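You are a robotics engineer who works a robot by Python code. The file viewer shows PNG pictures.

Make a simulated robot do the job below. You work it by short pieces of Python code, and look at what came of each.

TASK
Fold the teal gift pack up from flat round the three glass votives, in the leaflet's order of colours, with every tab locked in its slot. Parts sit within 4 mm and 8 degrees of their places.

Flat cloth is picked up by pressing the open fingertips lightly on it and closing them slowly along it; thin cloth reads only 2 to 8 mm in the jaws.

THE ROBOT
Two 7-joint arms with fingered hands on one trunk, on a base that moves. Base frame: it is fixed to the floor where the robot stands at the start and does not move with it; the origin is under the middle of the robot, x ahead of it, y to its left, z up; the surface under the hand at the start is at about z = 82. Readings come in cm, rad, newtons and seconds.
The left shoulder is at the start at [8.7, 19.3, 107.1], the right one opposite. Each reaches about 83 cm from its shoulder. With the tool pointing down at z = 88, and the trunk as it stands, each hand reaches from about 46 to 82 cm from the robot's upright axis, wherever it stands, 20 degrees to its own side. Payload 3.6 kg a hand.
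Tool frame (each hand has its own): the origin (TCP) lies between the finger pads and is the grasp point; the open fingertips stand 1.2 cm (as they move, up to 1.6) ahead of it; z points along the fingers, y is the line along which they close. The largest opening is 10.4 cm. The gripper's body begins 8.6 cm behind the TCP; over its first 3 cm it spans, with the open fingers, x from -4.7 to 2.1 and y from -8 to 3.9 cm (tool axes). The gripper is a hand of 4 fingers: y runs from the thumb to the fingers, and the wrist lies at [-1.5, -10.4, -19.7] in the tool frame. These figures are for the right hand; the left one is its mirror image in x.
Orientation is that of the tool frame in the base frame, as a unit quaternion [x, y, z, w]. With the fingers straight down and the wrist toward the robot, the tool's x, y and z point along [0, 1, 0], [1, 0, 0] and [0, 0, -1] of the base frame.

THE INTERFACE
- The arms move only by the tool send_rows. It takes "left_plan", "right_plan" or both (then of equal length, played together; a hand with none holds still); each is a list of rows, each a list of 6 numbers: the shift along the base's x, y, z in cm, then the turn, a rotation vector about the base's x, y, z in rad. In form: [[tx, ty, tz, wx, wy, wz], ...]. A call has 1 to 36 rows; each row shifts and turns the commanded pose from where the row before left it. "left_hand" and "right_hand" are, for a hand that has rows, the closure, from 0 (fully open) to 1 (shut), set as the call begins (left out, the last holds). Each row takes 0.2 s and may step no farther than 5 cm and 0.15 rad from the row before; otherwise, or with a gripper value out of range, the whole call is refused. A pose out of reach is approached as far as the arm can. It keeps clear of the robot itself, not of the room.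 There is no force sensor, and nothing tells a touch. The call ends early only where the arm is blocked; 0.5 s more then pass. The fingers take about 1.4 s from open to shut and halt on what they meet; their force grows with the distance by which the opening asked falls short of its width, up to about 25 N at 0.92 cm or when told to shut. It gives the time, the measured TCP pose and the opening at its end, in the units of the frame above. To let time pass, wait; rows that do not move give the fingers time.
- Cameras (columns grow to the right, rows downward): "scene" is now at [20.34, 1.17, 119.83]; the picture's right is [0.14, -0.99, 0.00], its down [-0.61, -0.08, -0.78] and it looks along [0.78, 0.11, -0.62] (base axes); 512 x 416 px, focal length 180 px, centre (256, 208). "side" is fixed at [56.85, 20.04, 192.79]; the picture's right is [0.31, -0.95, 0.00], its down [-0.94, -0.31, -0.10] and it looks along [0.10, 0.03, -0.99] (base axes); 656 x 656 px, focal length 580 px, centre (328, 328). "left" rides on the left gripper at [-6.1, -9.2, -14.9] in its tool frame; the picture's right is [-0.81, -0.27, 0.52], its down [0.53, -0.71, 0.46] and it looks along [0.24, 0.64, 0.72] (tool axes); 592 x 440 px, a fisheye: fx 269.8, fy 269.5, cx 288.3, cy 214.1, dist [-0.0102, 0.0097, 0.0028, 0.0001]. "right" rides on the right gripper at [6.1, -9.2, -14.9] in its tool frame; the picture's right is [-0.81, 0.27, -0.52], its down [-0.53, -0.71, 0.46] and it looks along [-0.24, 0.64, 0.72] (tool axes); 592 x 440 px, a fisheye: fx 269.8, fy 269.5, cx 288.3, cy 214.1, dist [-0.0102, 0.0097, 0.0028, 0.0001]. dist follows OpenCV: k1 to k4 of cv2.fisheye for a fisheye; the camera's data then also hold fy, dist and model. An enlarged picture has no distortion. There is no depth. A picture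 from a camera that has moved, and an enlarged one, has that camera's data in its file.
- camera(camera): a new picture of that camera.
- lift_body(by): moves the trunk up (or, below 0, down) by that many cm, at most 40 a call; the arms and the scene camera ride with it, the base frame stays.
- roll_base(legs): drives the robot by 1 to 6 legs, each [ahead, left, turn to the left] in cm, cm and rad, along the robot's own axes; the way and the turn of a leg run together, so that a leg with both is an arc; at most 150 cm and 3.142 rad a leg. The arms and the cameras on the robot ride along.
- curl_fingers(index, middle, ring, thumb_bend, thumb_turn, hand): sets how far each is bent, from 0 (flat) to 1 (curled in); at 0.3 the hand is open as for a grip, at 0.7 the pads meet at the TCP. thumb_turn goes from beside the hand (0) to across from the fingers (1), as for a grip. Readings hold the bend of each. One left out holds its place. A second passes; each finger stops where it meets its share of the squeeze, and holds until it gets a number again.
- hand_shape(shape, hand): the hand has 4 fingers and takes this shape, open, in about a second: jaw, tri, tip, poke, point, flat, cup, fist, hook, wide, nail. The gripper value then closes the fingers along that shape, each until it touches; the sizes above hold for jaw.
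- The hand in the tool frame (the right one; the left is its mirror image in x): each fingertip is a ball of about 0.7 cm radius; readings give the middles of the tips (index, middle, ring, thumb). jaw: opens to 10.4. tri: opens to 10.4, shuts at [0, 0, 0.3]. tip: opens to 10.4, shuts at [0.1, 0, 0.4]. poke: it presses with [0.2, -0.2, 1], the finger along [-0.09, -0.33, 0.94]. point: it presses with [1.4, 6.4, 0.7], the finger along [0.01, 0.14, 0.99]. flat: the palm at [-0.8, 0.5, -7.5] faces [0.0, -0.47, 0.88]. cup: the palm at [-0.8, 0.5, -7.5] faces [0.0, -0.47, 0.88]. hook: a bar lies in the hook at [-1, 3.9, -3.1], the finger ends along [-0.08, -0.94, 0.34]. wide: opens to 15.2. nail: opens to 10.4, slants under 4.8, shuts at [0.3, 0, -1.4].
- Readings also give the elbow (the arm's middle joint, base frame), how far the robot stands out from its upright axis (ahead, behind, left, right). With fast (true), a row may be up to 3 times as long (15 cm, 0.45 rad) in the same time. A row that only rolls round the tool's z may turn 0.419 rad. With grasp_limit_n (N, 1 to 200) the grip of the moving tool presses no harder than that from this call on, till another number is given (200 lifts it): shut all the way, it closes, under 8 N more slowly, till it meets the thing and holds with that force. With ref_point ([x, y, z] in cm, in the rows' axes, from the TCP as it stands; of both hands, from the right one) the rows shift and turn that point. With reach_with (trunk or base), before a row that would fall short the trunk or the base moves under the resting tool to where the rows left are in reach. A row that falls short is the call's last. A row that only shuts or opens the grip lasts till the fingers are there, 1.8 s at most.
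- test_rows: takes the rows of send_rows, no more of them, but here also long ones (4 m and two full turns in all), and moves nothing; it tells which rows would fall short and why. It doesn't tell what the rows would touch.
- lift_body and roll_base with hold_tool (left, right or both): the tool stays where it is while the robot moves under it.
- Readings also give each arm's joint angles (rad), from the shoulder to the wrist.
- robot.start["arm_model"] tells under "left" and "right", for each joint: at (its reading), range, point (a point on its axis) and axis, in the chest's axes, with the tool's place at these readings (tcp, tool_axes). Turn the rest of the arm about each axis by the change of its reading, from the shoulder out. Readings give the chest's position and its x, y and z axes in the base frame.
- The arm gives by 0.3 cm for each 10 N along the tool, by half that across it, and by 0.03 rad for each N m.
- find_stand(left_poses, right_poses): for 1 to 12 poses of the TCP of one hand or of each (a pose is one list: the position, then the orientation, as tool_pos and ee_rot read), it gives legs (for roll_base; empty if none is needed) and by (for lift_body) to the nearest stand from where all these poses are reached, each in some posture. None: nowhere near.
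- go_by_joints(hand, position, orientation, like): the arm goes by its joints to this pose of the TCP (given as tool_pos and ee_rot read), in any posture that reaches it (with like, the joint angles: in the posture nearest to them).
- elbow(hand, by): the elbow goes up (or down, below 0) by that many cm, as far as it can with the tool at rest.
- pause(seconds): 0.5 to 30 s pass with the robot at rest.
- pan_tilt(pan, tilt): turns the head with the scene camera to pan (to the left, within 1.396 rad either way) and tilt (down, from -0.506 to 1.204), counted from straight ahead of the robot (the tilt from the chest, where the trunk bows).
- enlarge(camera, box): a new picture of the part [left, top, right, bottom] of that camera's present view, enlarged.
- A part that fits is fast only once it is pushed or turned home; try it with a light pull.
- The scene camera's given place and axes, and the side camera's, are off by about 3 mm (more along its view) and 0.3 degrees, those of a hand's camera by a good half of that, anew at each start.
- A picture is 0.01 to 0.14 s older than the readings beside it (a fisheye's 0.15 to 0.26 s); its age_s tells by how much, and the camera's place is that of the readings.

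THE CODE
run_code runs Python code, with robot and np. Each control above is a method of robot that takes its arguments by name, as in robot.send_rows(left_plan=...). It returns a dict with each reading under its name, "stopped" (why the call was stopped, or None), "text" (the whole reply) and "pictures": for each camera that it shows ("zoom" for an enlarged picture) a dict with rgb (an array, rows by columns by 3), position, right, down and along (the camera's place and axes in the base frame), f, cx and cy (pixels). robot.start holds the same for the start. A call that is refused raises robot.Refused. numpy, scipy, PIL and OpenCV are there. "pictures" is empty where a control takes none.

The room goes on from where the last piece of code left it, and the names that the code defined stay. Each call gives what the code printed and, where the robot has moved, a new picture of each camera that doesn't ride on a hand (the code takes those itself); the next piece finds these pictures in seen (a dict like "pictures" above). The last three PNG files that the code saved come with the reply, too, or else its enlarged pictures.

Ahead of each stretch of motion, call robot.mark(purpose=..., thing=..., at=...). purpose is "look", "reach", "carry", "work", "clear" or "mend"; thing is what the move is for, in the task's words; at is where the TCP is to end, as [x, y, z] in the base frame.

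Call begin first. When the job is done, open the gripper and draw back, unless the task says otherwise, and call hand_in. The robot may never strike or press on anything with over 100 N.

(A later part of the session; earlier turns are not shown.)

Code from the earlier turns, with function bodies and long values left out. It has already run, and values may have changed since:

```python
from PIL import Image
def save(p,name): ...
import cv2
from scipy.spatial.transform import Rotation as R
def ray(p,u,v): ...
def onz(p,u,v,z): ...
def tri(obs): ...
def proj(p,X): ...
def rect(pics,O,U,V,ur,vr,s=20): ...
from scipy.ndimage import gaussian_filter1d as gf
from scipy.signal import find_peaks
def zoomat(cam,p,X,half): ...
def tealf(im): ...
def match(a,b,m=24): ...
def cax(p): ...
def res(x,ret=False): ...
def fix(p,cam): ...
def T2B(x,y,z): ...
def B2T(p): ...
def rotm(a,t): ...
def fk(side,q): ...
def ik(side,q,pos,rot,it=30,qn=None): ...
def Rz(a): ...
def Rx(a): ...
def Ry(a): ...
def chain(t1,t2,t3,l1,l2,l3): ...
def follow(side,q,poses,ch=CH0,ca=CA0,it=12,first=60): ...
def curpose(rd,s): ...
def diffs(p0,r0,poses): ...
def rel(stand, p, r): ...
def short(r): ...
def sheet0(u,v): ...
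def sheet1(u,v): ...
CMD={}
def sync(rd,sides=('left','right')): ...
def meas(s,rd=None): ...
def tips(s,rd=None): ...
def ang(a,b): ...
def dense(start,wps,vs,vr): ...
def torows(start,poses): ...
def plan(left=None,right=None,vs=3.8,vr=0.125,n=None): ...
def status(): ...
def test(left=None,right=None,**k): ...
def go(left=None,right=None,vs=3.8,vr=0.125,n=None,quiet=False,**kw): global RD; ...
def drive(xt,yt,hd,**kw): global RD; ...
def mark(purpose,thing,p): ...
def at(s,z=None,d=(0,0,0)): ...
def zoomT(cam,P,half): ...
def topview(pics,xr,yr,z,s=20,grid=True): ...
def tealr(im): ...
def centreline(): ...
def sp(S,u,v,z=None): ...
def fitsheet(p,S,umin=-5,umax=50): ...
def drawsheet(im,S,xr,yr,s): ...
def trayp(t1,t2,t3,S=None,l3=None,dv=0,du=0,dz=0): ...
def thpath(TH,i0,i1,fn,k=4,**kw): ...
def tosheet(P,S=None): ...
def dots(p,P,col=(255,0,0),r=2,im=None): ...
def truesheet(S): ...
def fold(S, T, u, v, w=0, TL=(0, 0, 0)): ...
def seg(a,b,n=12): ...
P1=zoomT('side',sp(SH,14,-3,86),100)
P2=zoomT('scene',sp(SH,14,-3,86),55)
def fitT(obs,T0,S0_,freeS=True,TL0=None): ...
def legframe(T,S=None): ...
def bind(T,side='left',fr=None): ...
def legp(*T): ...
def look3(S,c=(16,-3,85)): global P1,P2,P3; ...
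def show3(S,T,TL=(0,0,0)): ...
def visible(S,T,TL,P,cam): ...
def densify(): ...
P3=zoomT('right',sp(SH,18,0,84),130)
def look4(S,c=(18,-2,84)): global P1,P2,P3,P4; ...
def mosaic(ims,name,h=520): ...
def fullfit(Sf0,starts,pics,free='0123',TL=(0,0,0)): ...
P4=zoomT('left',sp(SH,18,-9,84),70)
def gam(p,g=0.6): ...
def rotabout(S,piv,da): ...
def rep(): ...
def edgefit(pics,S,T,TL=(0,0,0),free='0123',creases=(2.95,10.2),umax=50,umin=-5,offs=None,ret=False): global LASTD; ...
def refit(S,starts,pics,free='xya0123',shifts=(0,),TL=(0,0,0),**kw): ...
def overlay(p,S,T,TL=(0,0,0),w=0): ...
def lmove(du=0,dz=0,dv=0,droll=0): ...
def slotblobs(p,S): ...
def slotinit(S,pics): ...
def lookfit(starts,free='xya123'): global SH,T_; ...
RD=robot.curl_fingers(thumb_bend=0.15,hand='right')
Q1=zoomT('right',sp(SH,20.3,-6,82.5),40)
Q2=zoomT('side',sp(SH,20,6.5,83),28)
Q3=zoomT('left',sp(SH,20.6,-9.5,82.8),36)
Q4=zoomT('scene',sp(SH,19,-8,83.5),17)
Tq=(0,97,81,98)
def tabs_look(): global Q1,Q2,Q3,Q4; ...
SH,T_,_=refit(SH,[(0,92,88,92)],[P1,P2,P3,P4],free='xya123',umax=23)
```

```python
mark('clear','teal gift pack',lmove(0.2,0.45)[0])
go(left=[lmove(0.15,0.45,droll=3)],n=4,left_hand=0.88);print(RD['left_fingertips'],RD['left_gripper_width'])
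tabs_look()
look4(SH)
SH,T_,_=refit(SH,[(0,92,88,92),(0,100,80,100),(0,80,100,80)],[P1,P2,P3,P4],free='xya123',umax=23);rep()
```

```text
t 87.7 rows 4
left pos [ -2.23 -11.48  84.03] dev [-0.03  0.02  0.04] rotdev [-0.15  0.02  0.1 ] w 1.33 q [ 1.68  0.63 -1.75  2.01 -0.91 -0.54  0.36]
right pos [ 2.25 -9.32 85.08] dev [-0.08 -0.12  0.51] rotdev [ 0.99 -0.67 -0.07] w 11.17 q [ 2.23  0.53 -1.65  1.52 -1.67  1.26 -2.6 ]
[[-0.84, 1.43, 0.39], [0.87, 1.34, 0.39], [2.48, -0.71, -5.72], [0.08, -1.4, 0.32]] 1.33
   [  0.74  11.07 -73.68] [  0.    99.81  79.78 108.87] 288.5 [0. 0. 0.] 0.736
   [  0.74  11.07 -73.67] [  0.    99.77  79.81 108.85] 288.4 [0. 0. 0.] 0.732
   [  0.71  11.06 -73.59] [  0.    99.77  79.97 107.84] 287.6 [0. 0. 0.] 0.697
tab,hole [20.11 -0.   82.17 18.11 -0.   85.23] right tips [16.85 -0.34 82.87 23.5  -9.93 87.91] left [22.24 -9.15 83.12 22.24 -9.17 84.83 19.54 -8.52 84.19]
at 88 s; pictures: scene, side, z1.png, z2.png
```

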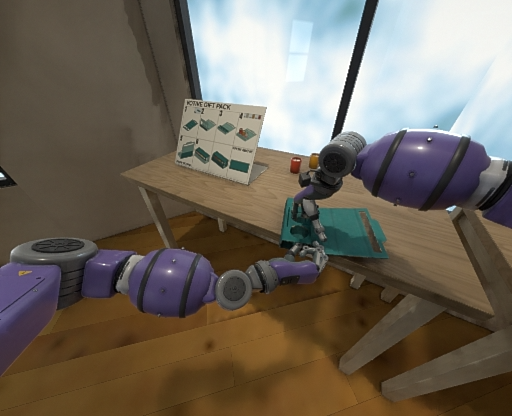

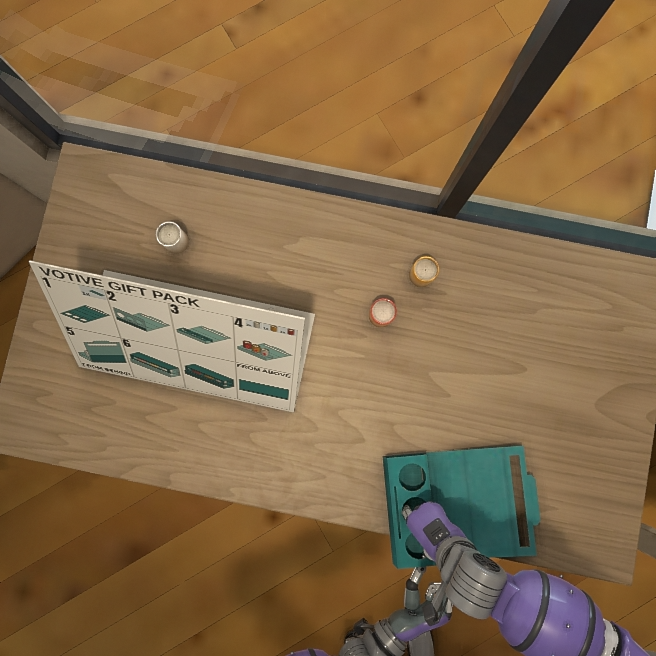

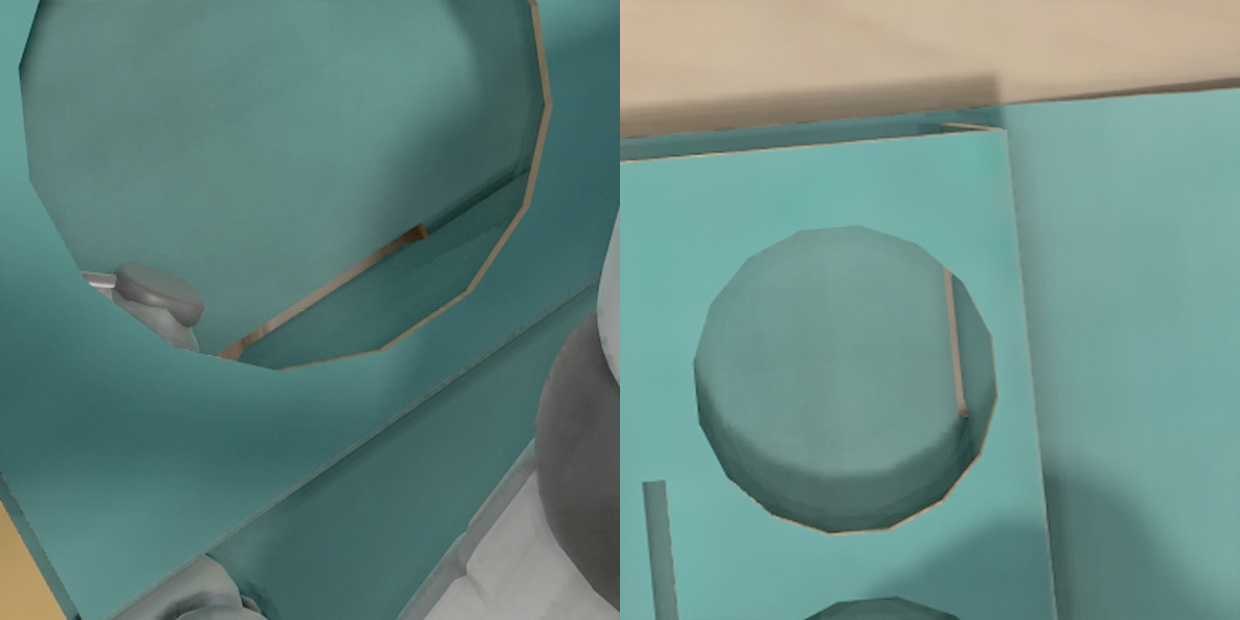

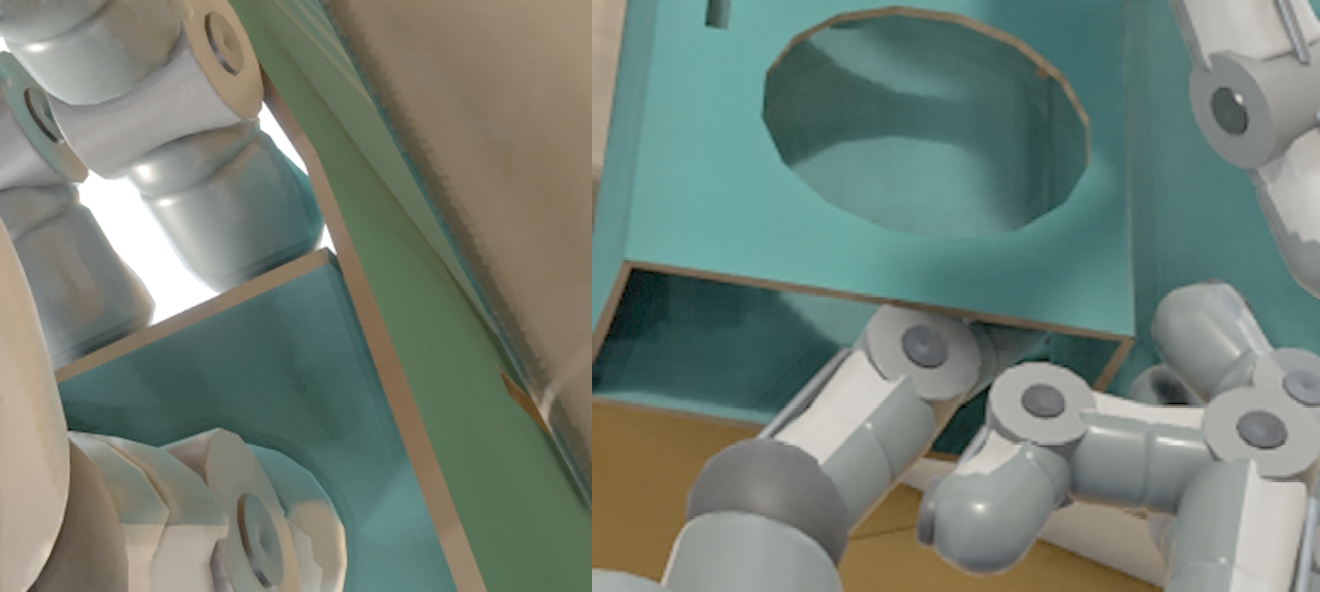

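```python
Qa=zoomT('side',sp(SH,17.5,7,84),48);Qb=zoomT('side',sp(SH,15.5,-7,84),48)
def sview(pics,S,ur,vr,z,s=60):
    O=T2B(*sp(S,0,0,z));Uu=T2B(*sp(S,1,0,z))-O;Vv=T2B(*sp(S,0,1,z))-O
    im,a,b=rect(pics,O,Vv,-Uu,vr,(-ur[1],-ur[0]),s=s);im=np.ascontiguousarray(im)
    for u in range(int(np.ceil(ur[0])),int(ur[1])+1):
        x=int(round((u-ur[0])*s));cv2.line(im,(x,0),(x,10),(255,255,255),1);cv2.putText(im,str(u),(x-8,22),0,0.4,(255,255,255))
    return im
im=sview([Qa],SH,(12,23),(2,11.5),85.35,s=80);Image.fromarray(gam(im,0.6)).save('z1.png')
print('cam',tosheet(B2T(Qa['position'])))
g=im.astype(float)
for v in [8.9,6,3.1]:
    j=int((11.5-v)*80);pr_=gf(np.log(g[j-8:j+8].mean(0)+5),1.2,axis=0);d=np.linalg.norm(np.gradient(pr_,axis=0),axis=1);pk,_=find_peaks(d,height=0.012);print(v,(12+pk/80).round(2),(d[pk]*100).round(1))
Qc=zoomT('left',sp(SH,17.5,-9.78,83.7),75);Qd=zoomT('scene',sp(SH,17.5,-9,83.7),22)
mosaic([gam(Qc,0.5),gam(Qd,0.6)],'z2.png',592)
```

```text
cam [[  4.65  23.56 193.13]]
8.9 [12.62 12.7  13.09 13.14 13.24 13.3  13.61 13.86 21.12 21.19 21.25 21.35 21.6  21.69 21.84] [ 1.3  1.4 41.2  9.9  1.8  1.5  1.7 10.7  3.8 12.5  3.8  1.7  1.7  2.1  1.3]
6 [12.68 13.   13.08 13.14 13.24 13.3  13.51 13.74 13.86 15.6  15.66 15.72 15.8  15.88 15.99 16.08 19.77 19.91 20.02 20.2  20.3  20.58 21.12 21.19 21.26 21.32
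 21.36 21.6  21.69 21.82] [ 1.2  2.2 35.1  8.3  2.2  3.   1.3  1.2 11.2  3.2 52.1 14.4  8.2  9.7  1.4  2.   1.3 10.9 28.6  1.9  2.  20.1  3.6 11.2  3.6  1.7  1.4  1.5  1.8  1.6]
3.1 [12.59 12.68 13.   13.08 13.12 13.79 13.85 14.58 14.64 14.74 14.9  14.95 15.   18.94 19.18 19.25 19.34 19.49 19.64 19.76 21.12 21.2  21.25 21.38 21.59 21.68
 21.82 22.66 22.76 22.85 22.96] [ 1.2  1.3  2.8 37.4  7.1  1.6 10.5  3.2 38.   7.7  2.1  1.9 19.2  1.3  2.6  1.8  1.5  1.3  1.3  1.8  9.7 37.8 12.3  1.4  5.3  5.8  3.5  1.6  1.9  2.5  2.4]
at 88 s; pictures: z1.png, z2.png
```

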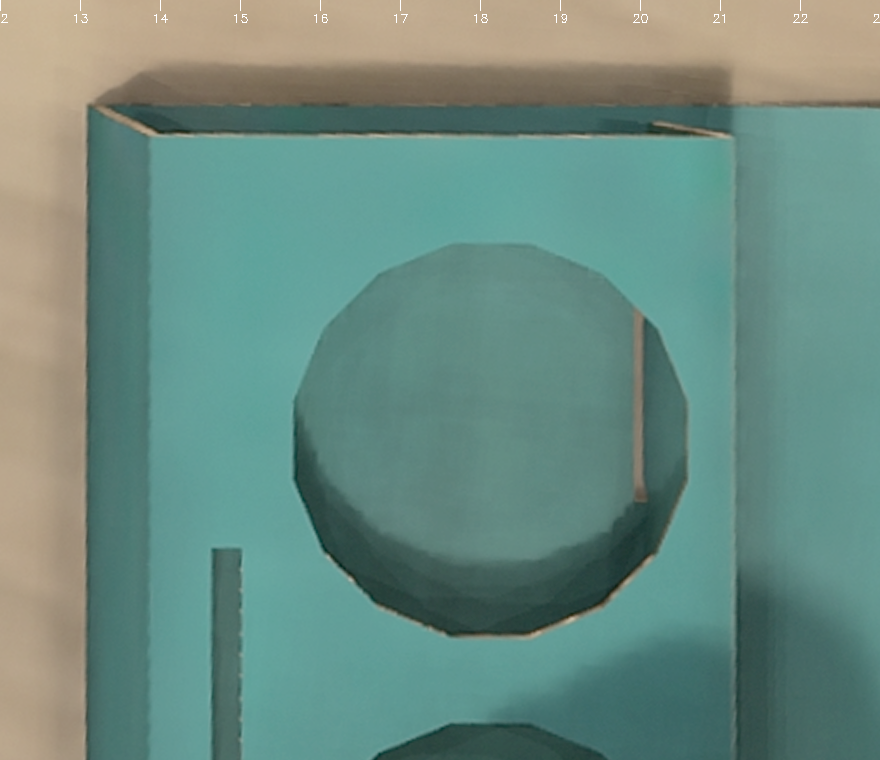

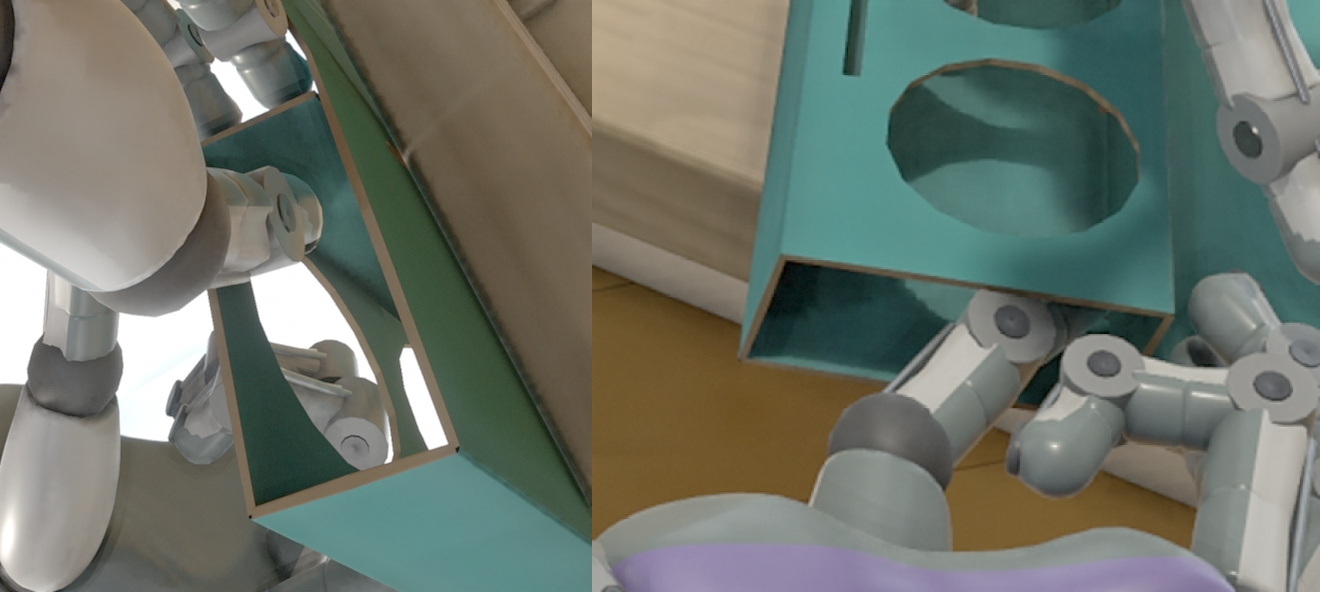

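```python
def lean(name='z1.png'):
    Qa=zoomT('side',sp(SH,17.5,7,84),48);im=sview([Qa],SH,(11.5,23),(2,11.5),85.35,s=80);Image.fromarray(gam(im,0.6)).save(name);g=im.astype(float)
    for v in [9.0,6]:
        j=int((11.5-v)*80);pr_=gf(np.log(g[j-8:j+8].mean(0)+5),1.2,axis=0);d=np.linalg.norm(np.gradient(pr_,axis=0),axis=1);pk,_=find_peaks(d,height=0.05,distance=8);print(v,(11.5+pk/80).round(2),(d[pk]*100).round(0))
mark('mend','teal gift pack',lmove(-0.9,0.1)[0])
go(left=[lmove(-0.9,0.1,droll=-8)],n=4);print(RD['left_fingertips'],tosheet(tips('left'))[[0,1,3]].ravel())
lean()
Qc=zoomT('left',sp(SH,19,-9.78,83.7),55);Qd=zoomT('scene',sp(SH,17.5,-9,83.7),22)
mosaic([gam(Qc,0.5),gam(Qd,0.6)],'z2.png',592)
```

```text
t 88.9 rows 4
left pos [ -2.4  -10.57  84.31] dev [0.05 0.06 0.22] rotdev [-0.11  0.28  0.07] w 1.34 q [ 1.55  0.66 -1.65  1.97 -1.2  -0.51  0.64]
right pos [ 2.24 -9.31 85.07] dev [-0.09 -0.11  0.5 ] rotdev [ 0.99 -0.67 -0.07] w 11.2 q [ 2.23  0.53 -1.65  1.52 -1.67  1.26 -2.6 ]
[[-0.84, 1.43, 0.39], [0.92, 1.44, 0.36], [2.49, -0.73, -5.6], [0.02, -1.41, 0.32]] [21.43 -9.07 83.6  21.28 -9.13 85.36 18.61 -8.43 84.23]
9.0 [12.62 20.01 20.35] [18. 19. 23.]
6 [12.61 14.42 14.56 14.68 19.18 19.39 20.   20.35] [14. 53.  7. 14.  9. 47. 22. 23.]
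at 89 s; pictures: scene, side, z1.png, z2.png
```

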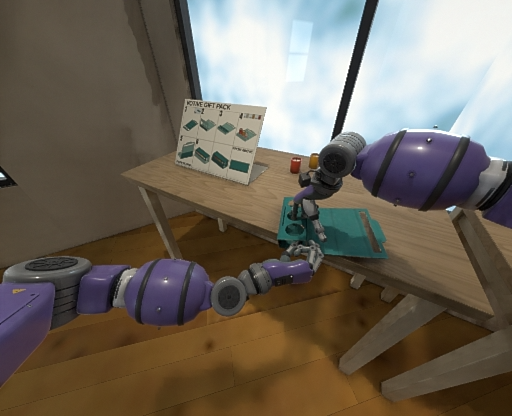

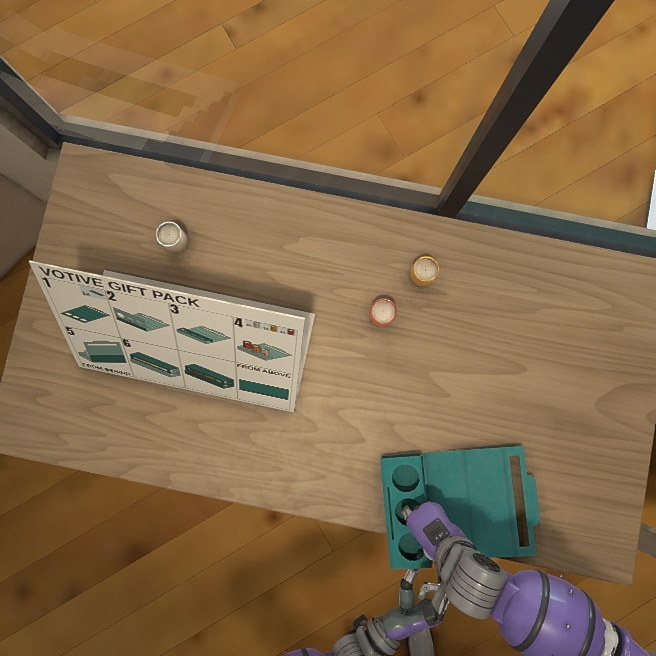

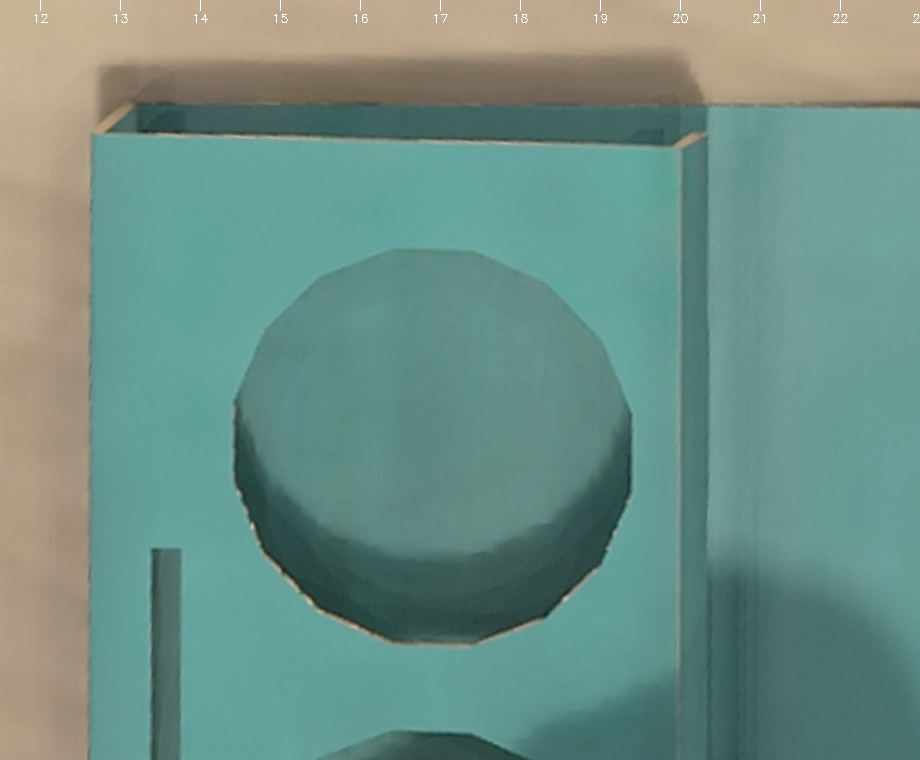

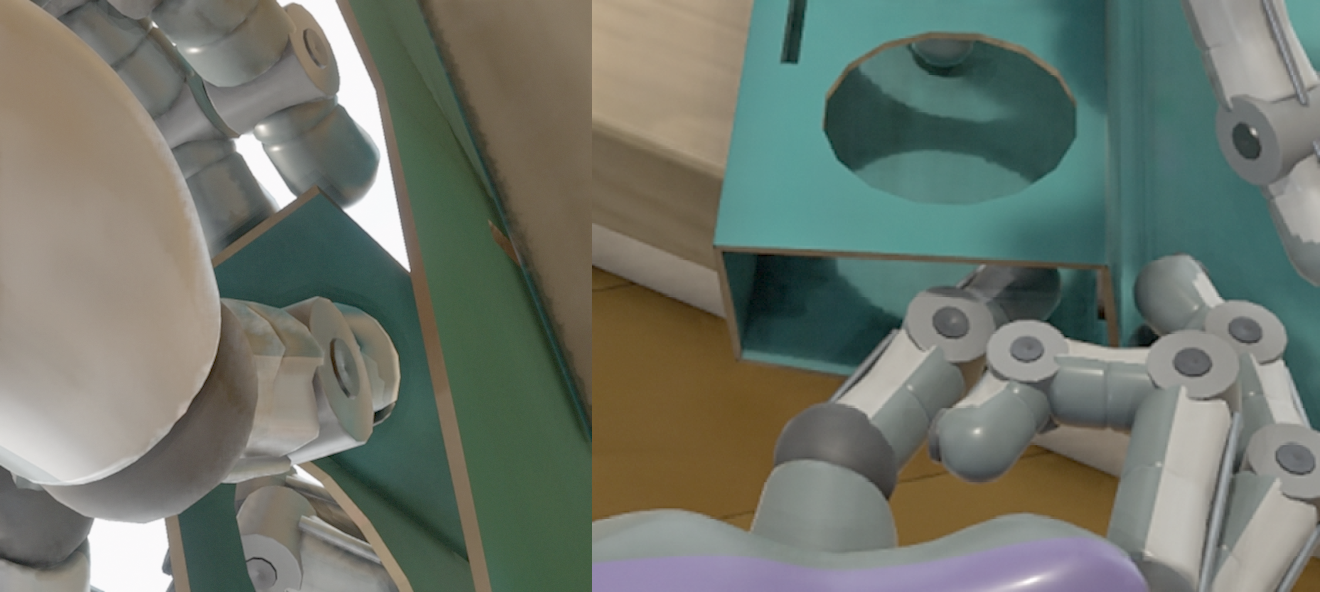

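```python
look4(SH)
SH,T_,_=refit(SH,[(0,77,93,85),(0,77,98,78)],[P1,P2,P3,P4],free='xya123',umax=23);rep();print(LASTD)
mosaic([overlay(P1,SH,T_),overlay(P2,SH,T_)],'z1.png',600);mosaic([gam(overlay(P3,SH,T_)),gam(overlay(P4,SH,T_))],'z3.png',592)
p,r=legframe(T_);print('leg frame',tosheet(p),'hand',tosheet(CMD['left'][0]),np.degrees(R.from_matrix(r.T@CMD['left'][1]).as_rotvec()))
```

```text
[  0.82  11.   -73.85] [ 0.   75.28 94.99 90.2 ] 260.5 [0. 0. 0.] 0.762
   [  0.82  11.   -73.85] [ 0.   75.28 94.99 90.2 ] 260.5 [0. 0. 0.] 0.762
tab,hole [20.23  0.   83.17 16.71 -0.   85.86] right tips [16.75 -0.35 82.86 23.42 -9.93 87.9 ] left [21.37 -9.06 83.6  21.22 -9.13 85.36 18.54 -8.43 84.23]
[[ 0.   -0.   -0.  ]
 [ 0.08  0.06 -0.  ]
 [-0.01 -0.02 -0.02]
 [-0.18  0.03  0.1 ]]
leg frame [[19.9  -9.1  85.14]] hand [[19.87 -9.16 84.09]] [-14.74   0.82   4.71]
at 89 s; pictures: z1.png, z3.png
```

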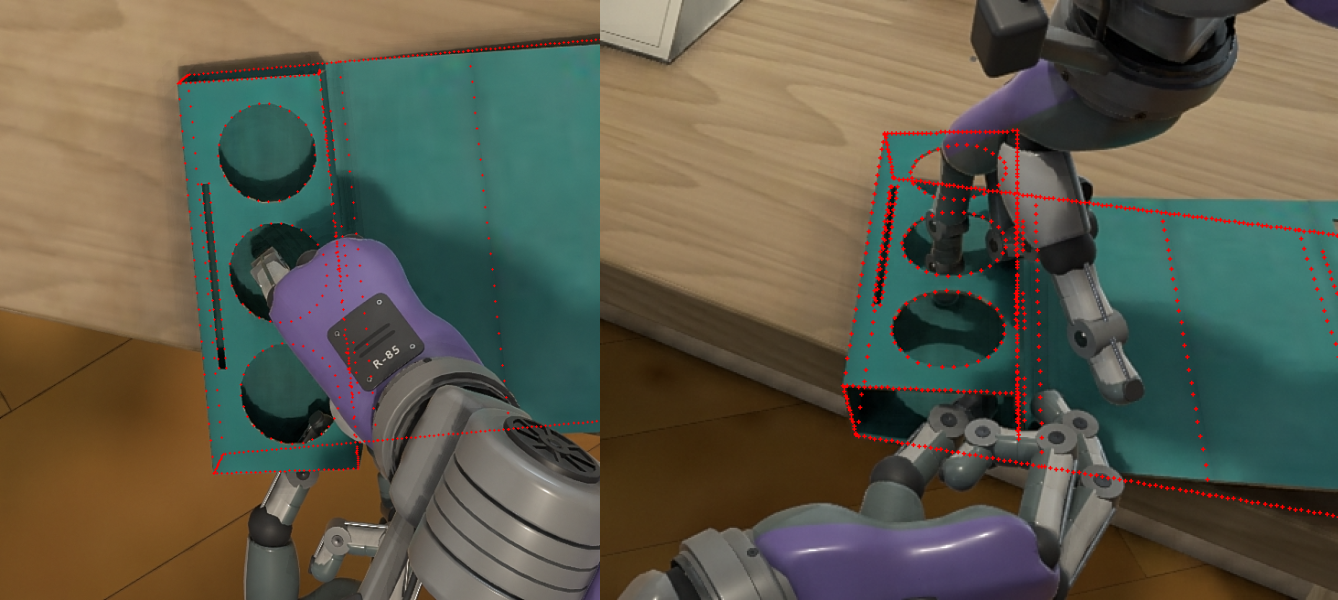

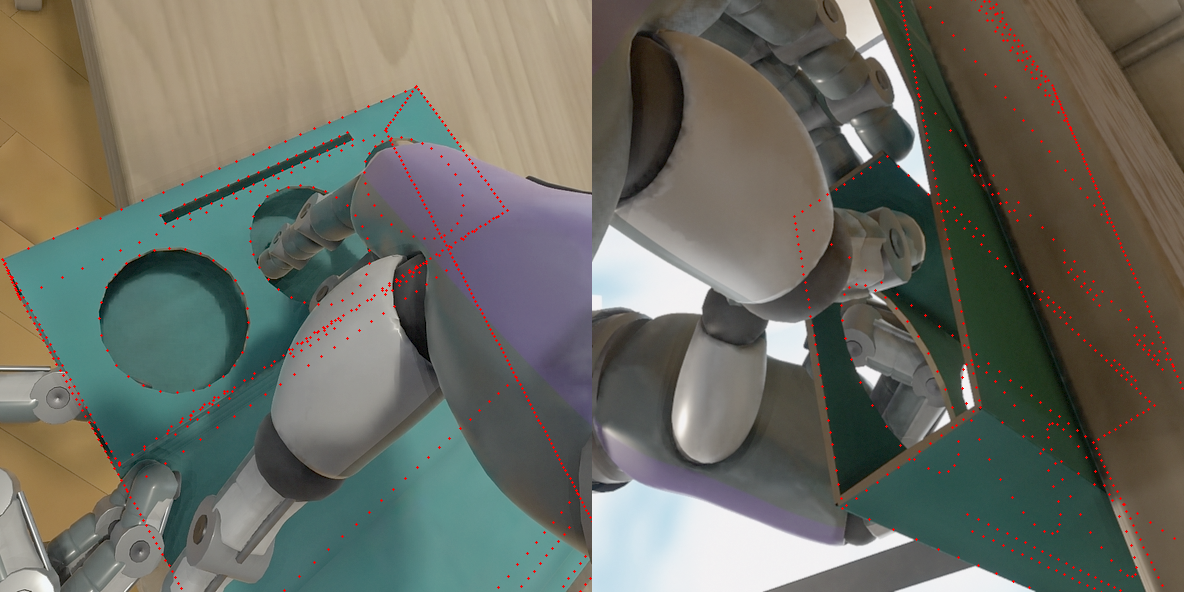

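```python
p,r=legframe(T_);r=Rz(-4)@r
gp=(p+[0,0,-0.08],r)
GB=(legframe(T_)[1].T@(gp[0]-p),legframe(T_)[1].T@r)
tgt=legp(0,91,85,95)
if test(left=[gp,tgt]):
    mark('mend','teal gift pack',gp[0])
    go(left=[gp],n=4,quiet=True)
    RD=robot.send_rows(left_plan=[[0,0,0,0,0,0]],left_hand=1.0);print(RD['left_fingertips'],tosheet(tips('left'))[[0,1,3]].ravel())
    mark('work','tabs into their slots',tgt[0])
    go(left=[tgt],n=4);print(RD['left_fingertips'],tosheet(tips('left'))[[0,1,3]].ravel())
    tabs_look();lean('z3.png')
```

```text
test 5 rows: every row is in reach
[[-0.76, 0.6, 0.47], [0.8, 0.49, 0.47], [2.49, -0.69, -5.68], [-0.01, -0.57, 0.19]] [20.53 -8.48 84.42 20.16 -8.46 85.94 19.23 -8.68 84.97]
t 93.1 rows 4
left pos [ -2.02 -11.26  84.51] dev [0.17 0.06 0.08] rotdev [-0.03  0.01 -0.  ] w 0.01 q [ 1.63  0.56 -1.72  2.06 -0.72 -0.8   0.18]
right pos [ 2.25 -9.3  85.07] dev [-0.08 -0.1   0.5 ] rotdev [ 0.99 -0.67 -0.07] w 11.19 q [ 2.23  0.53 -1.65  1.52 -1.67  1.26 -2.6 ]
[[-0.16, 0.53, 0.3], [0.86, 0.3, 0.33], [2.48, -0.49, -6.49], [-0.01, -0.57, 0.19]] [21.14 -8.66 84.34 20.93 -8.6  85.36 20.03 -8.69 84.51]
9.0 [12.91 20.32 20.58] [26. 18. 21.]
6 [12.9  14.75 14.96 19.56 19.71 20.32 20.6 ] [25. 56. 14.  9. 51. 21. 22.]
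at 93 s; pictures: scene, side, z1.png, z2.png, z3.png
```

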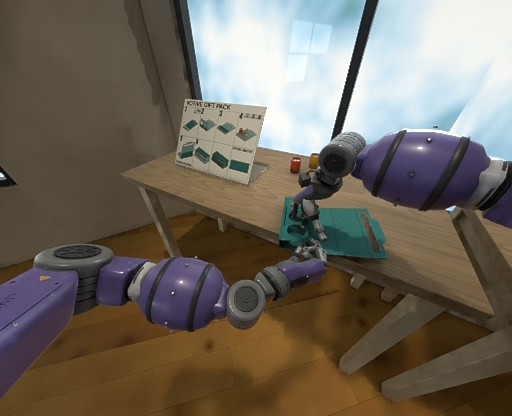

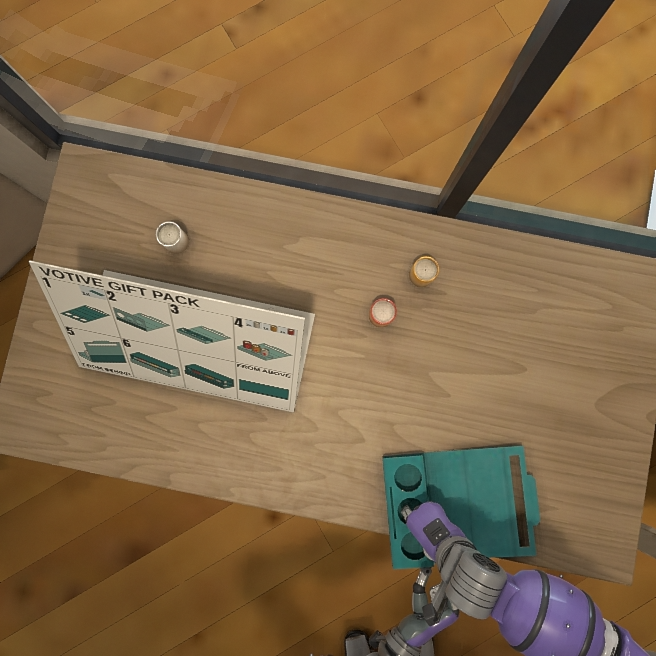

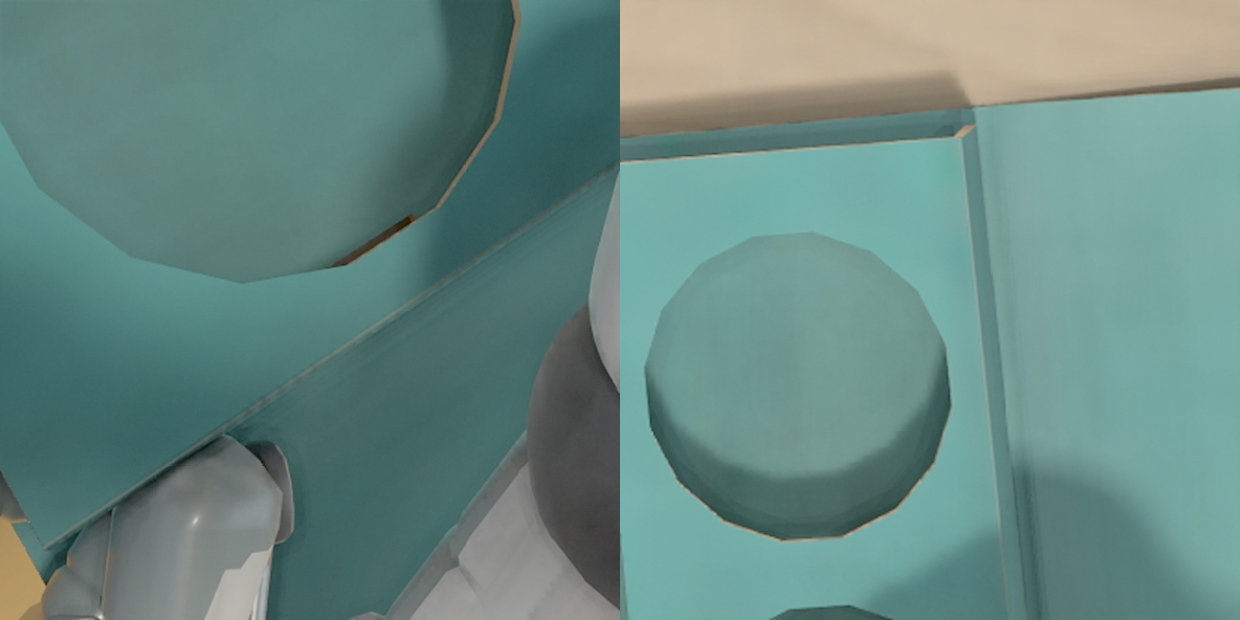

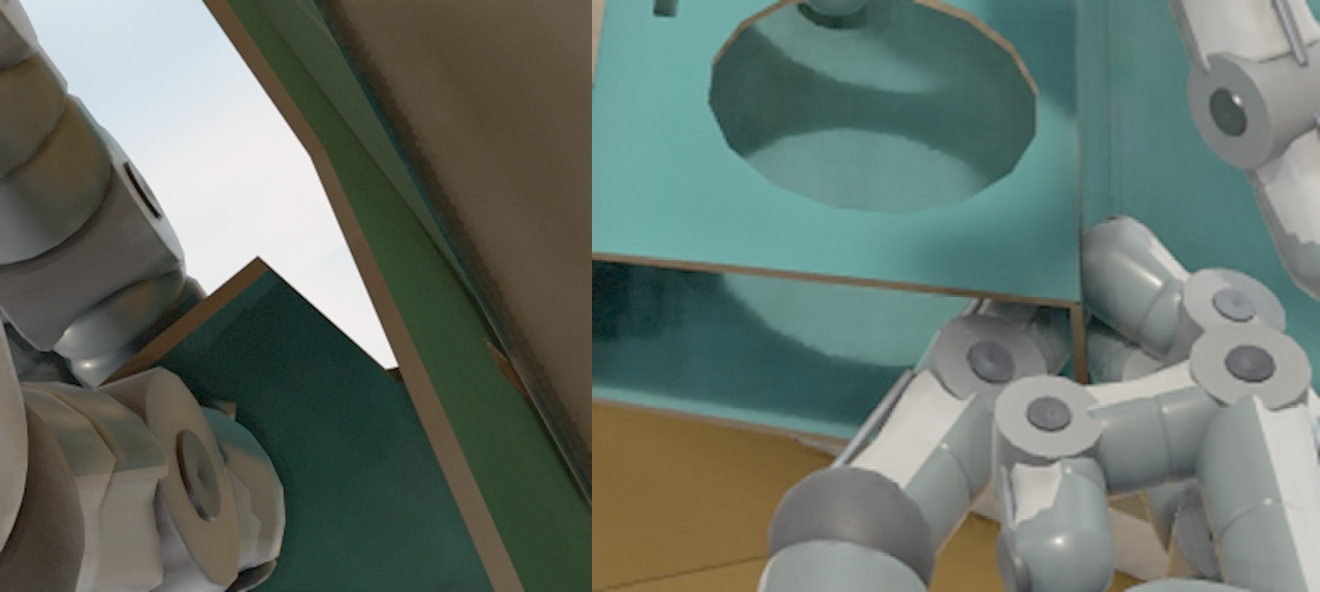

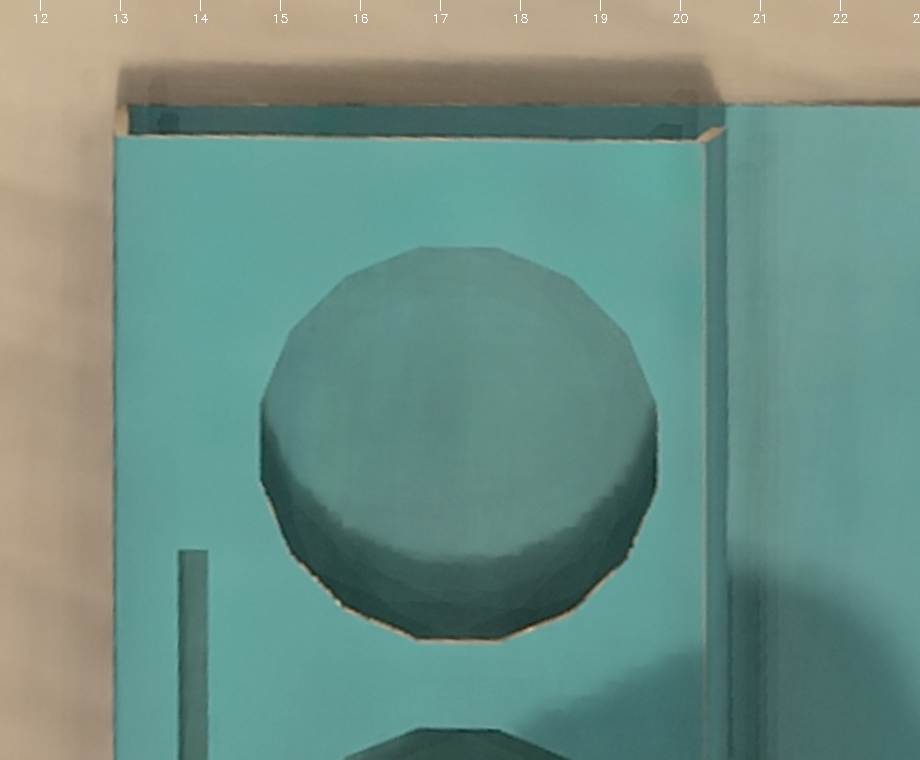

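```python
go(left=[lmove(0.15,0.0,droll=13)],n=4);print(RD['left_fingertips'],tosheet(tips('left'))[[0,1,3]].ravel())
tabs_look();lean('z3.png')
```

```text
t 94.5 rows 4
left pos [ -2.   -11.31  84.44] dev [0.15 0.15 0.01] rotdev [-0.15  0.04  0.26] w 0.01 q [ 1.77  0.53 -1.8   2.1  -0.45 -0.89 -0.08]
right pos [ 2.28 -9.32 85.07] dev [-0.05 -0.11  0.5 ] rotdev [ 0.99 -0.67 -0.07] w 11.2 q [ 2.23  0.53 -1.65  1.52 -1.67  1.26 -2.6 ]
[[-0.54, 0.75, 0.39], [1.25, 0.16, 0.32], [2.48, -0.49, -6.49], [-0.1, -0.45, 0.16]] [21.27 -8.58 83.73 21.12 -8.59 85.61 20.2  -8.73 84.45]
9.0 [12.91 13.2  20.55] [42. 16.  7.]
6 [12.95 13.22 15.02 15.24 19.8  19.96 20.59] [29. 15. 58. 20. 29. 57. 11.]
at 95 s; pictures: scene, side, z1.png, z2.png, z3.png
```

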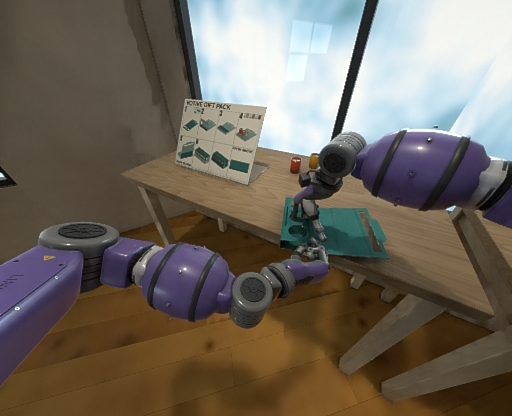

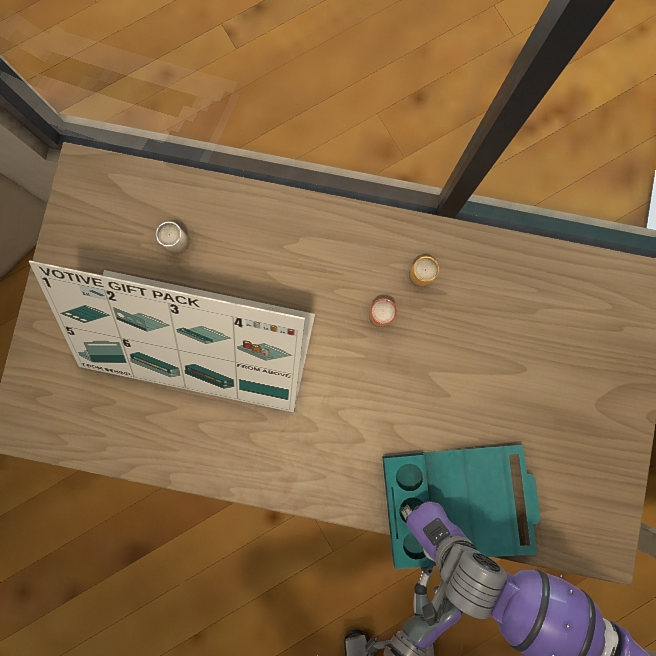

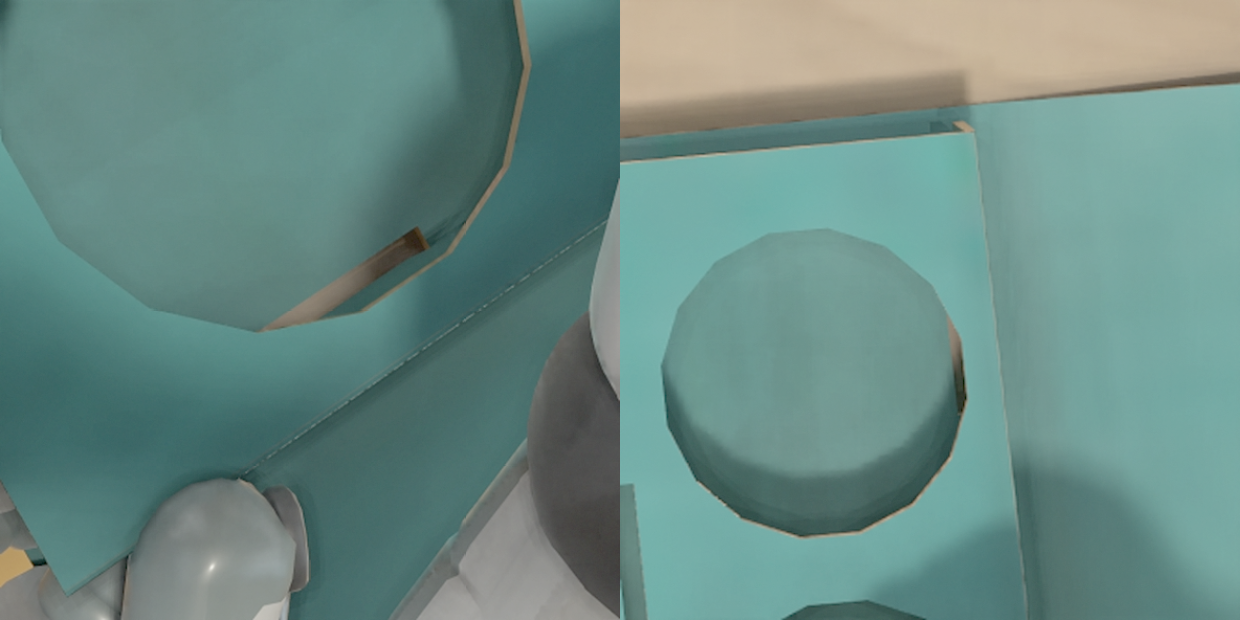

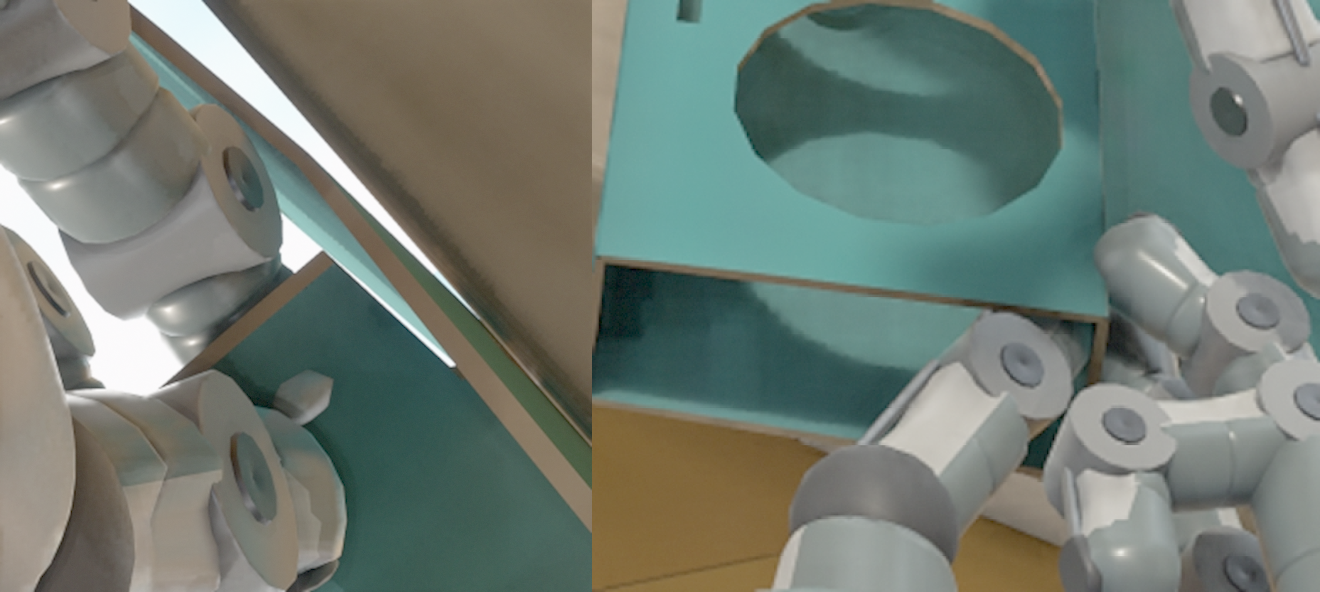

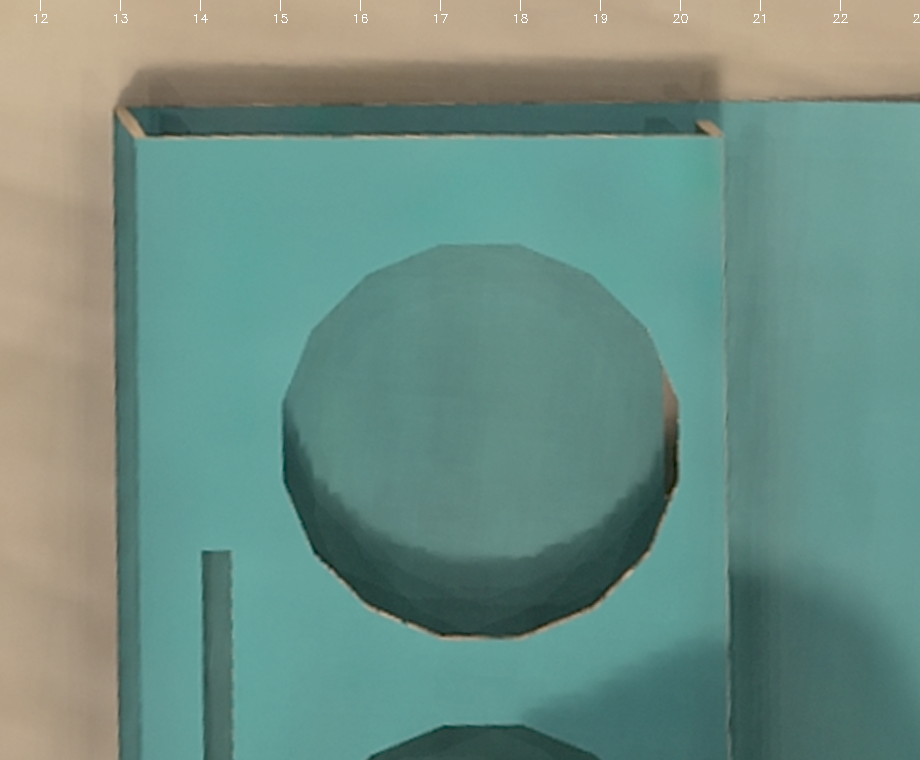

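```python
go(left=[lmove(-0.2,-0.1,droll=4)],n=2);print(RD['left_fingertips'],tosheet(tips('left'))[[0,1,3]].ravel())
tabs_look();lean('z3.png')
```

```text
t 95.4 rows 2
left pos [ -2.14 -11.19  84.39] dev [0.07 0.08 0.06] rotdev [-0.06  0.3  -0.05] w 0.01 q [ 1.82  0.52 -1.83  2.11 -0.36 -0.91 -0.15]
right pos [ 2.28 -9.33 85.07] dev [-0.05 -0.12  0.5 ] rotdev [ 1.04 -0.57 -0.09] w 11.18 q [ 2.23  0.53 -1.65  1.52 -1.67  1.26 -2.6 ]
[[-0.7, 0.7, 0.47], [0.75, 0.22, 0.23], [2.48, -0.49, -6.49], [-0.19, -0.53, 0.16]] [20.97 -8.61 83.49 20.95 -8.79 85.03 19.94 -8.82 84.37]
9.0 [12.91 13.1  20.42] [40. 17. 11.]
6 [12.94 13.12 14.94 15.18 19.68 19.86 20.46] [32. 15. 54. 10. 10. 65.  7.]
at 95 s; pictures: scene, side, z1.png, z2.png, z3.png
```

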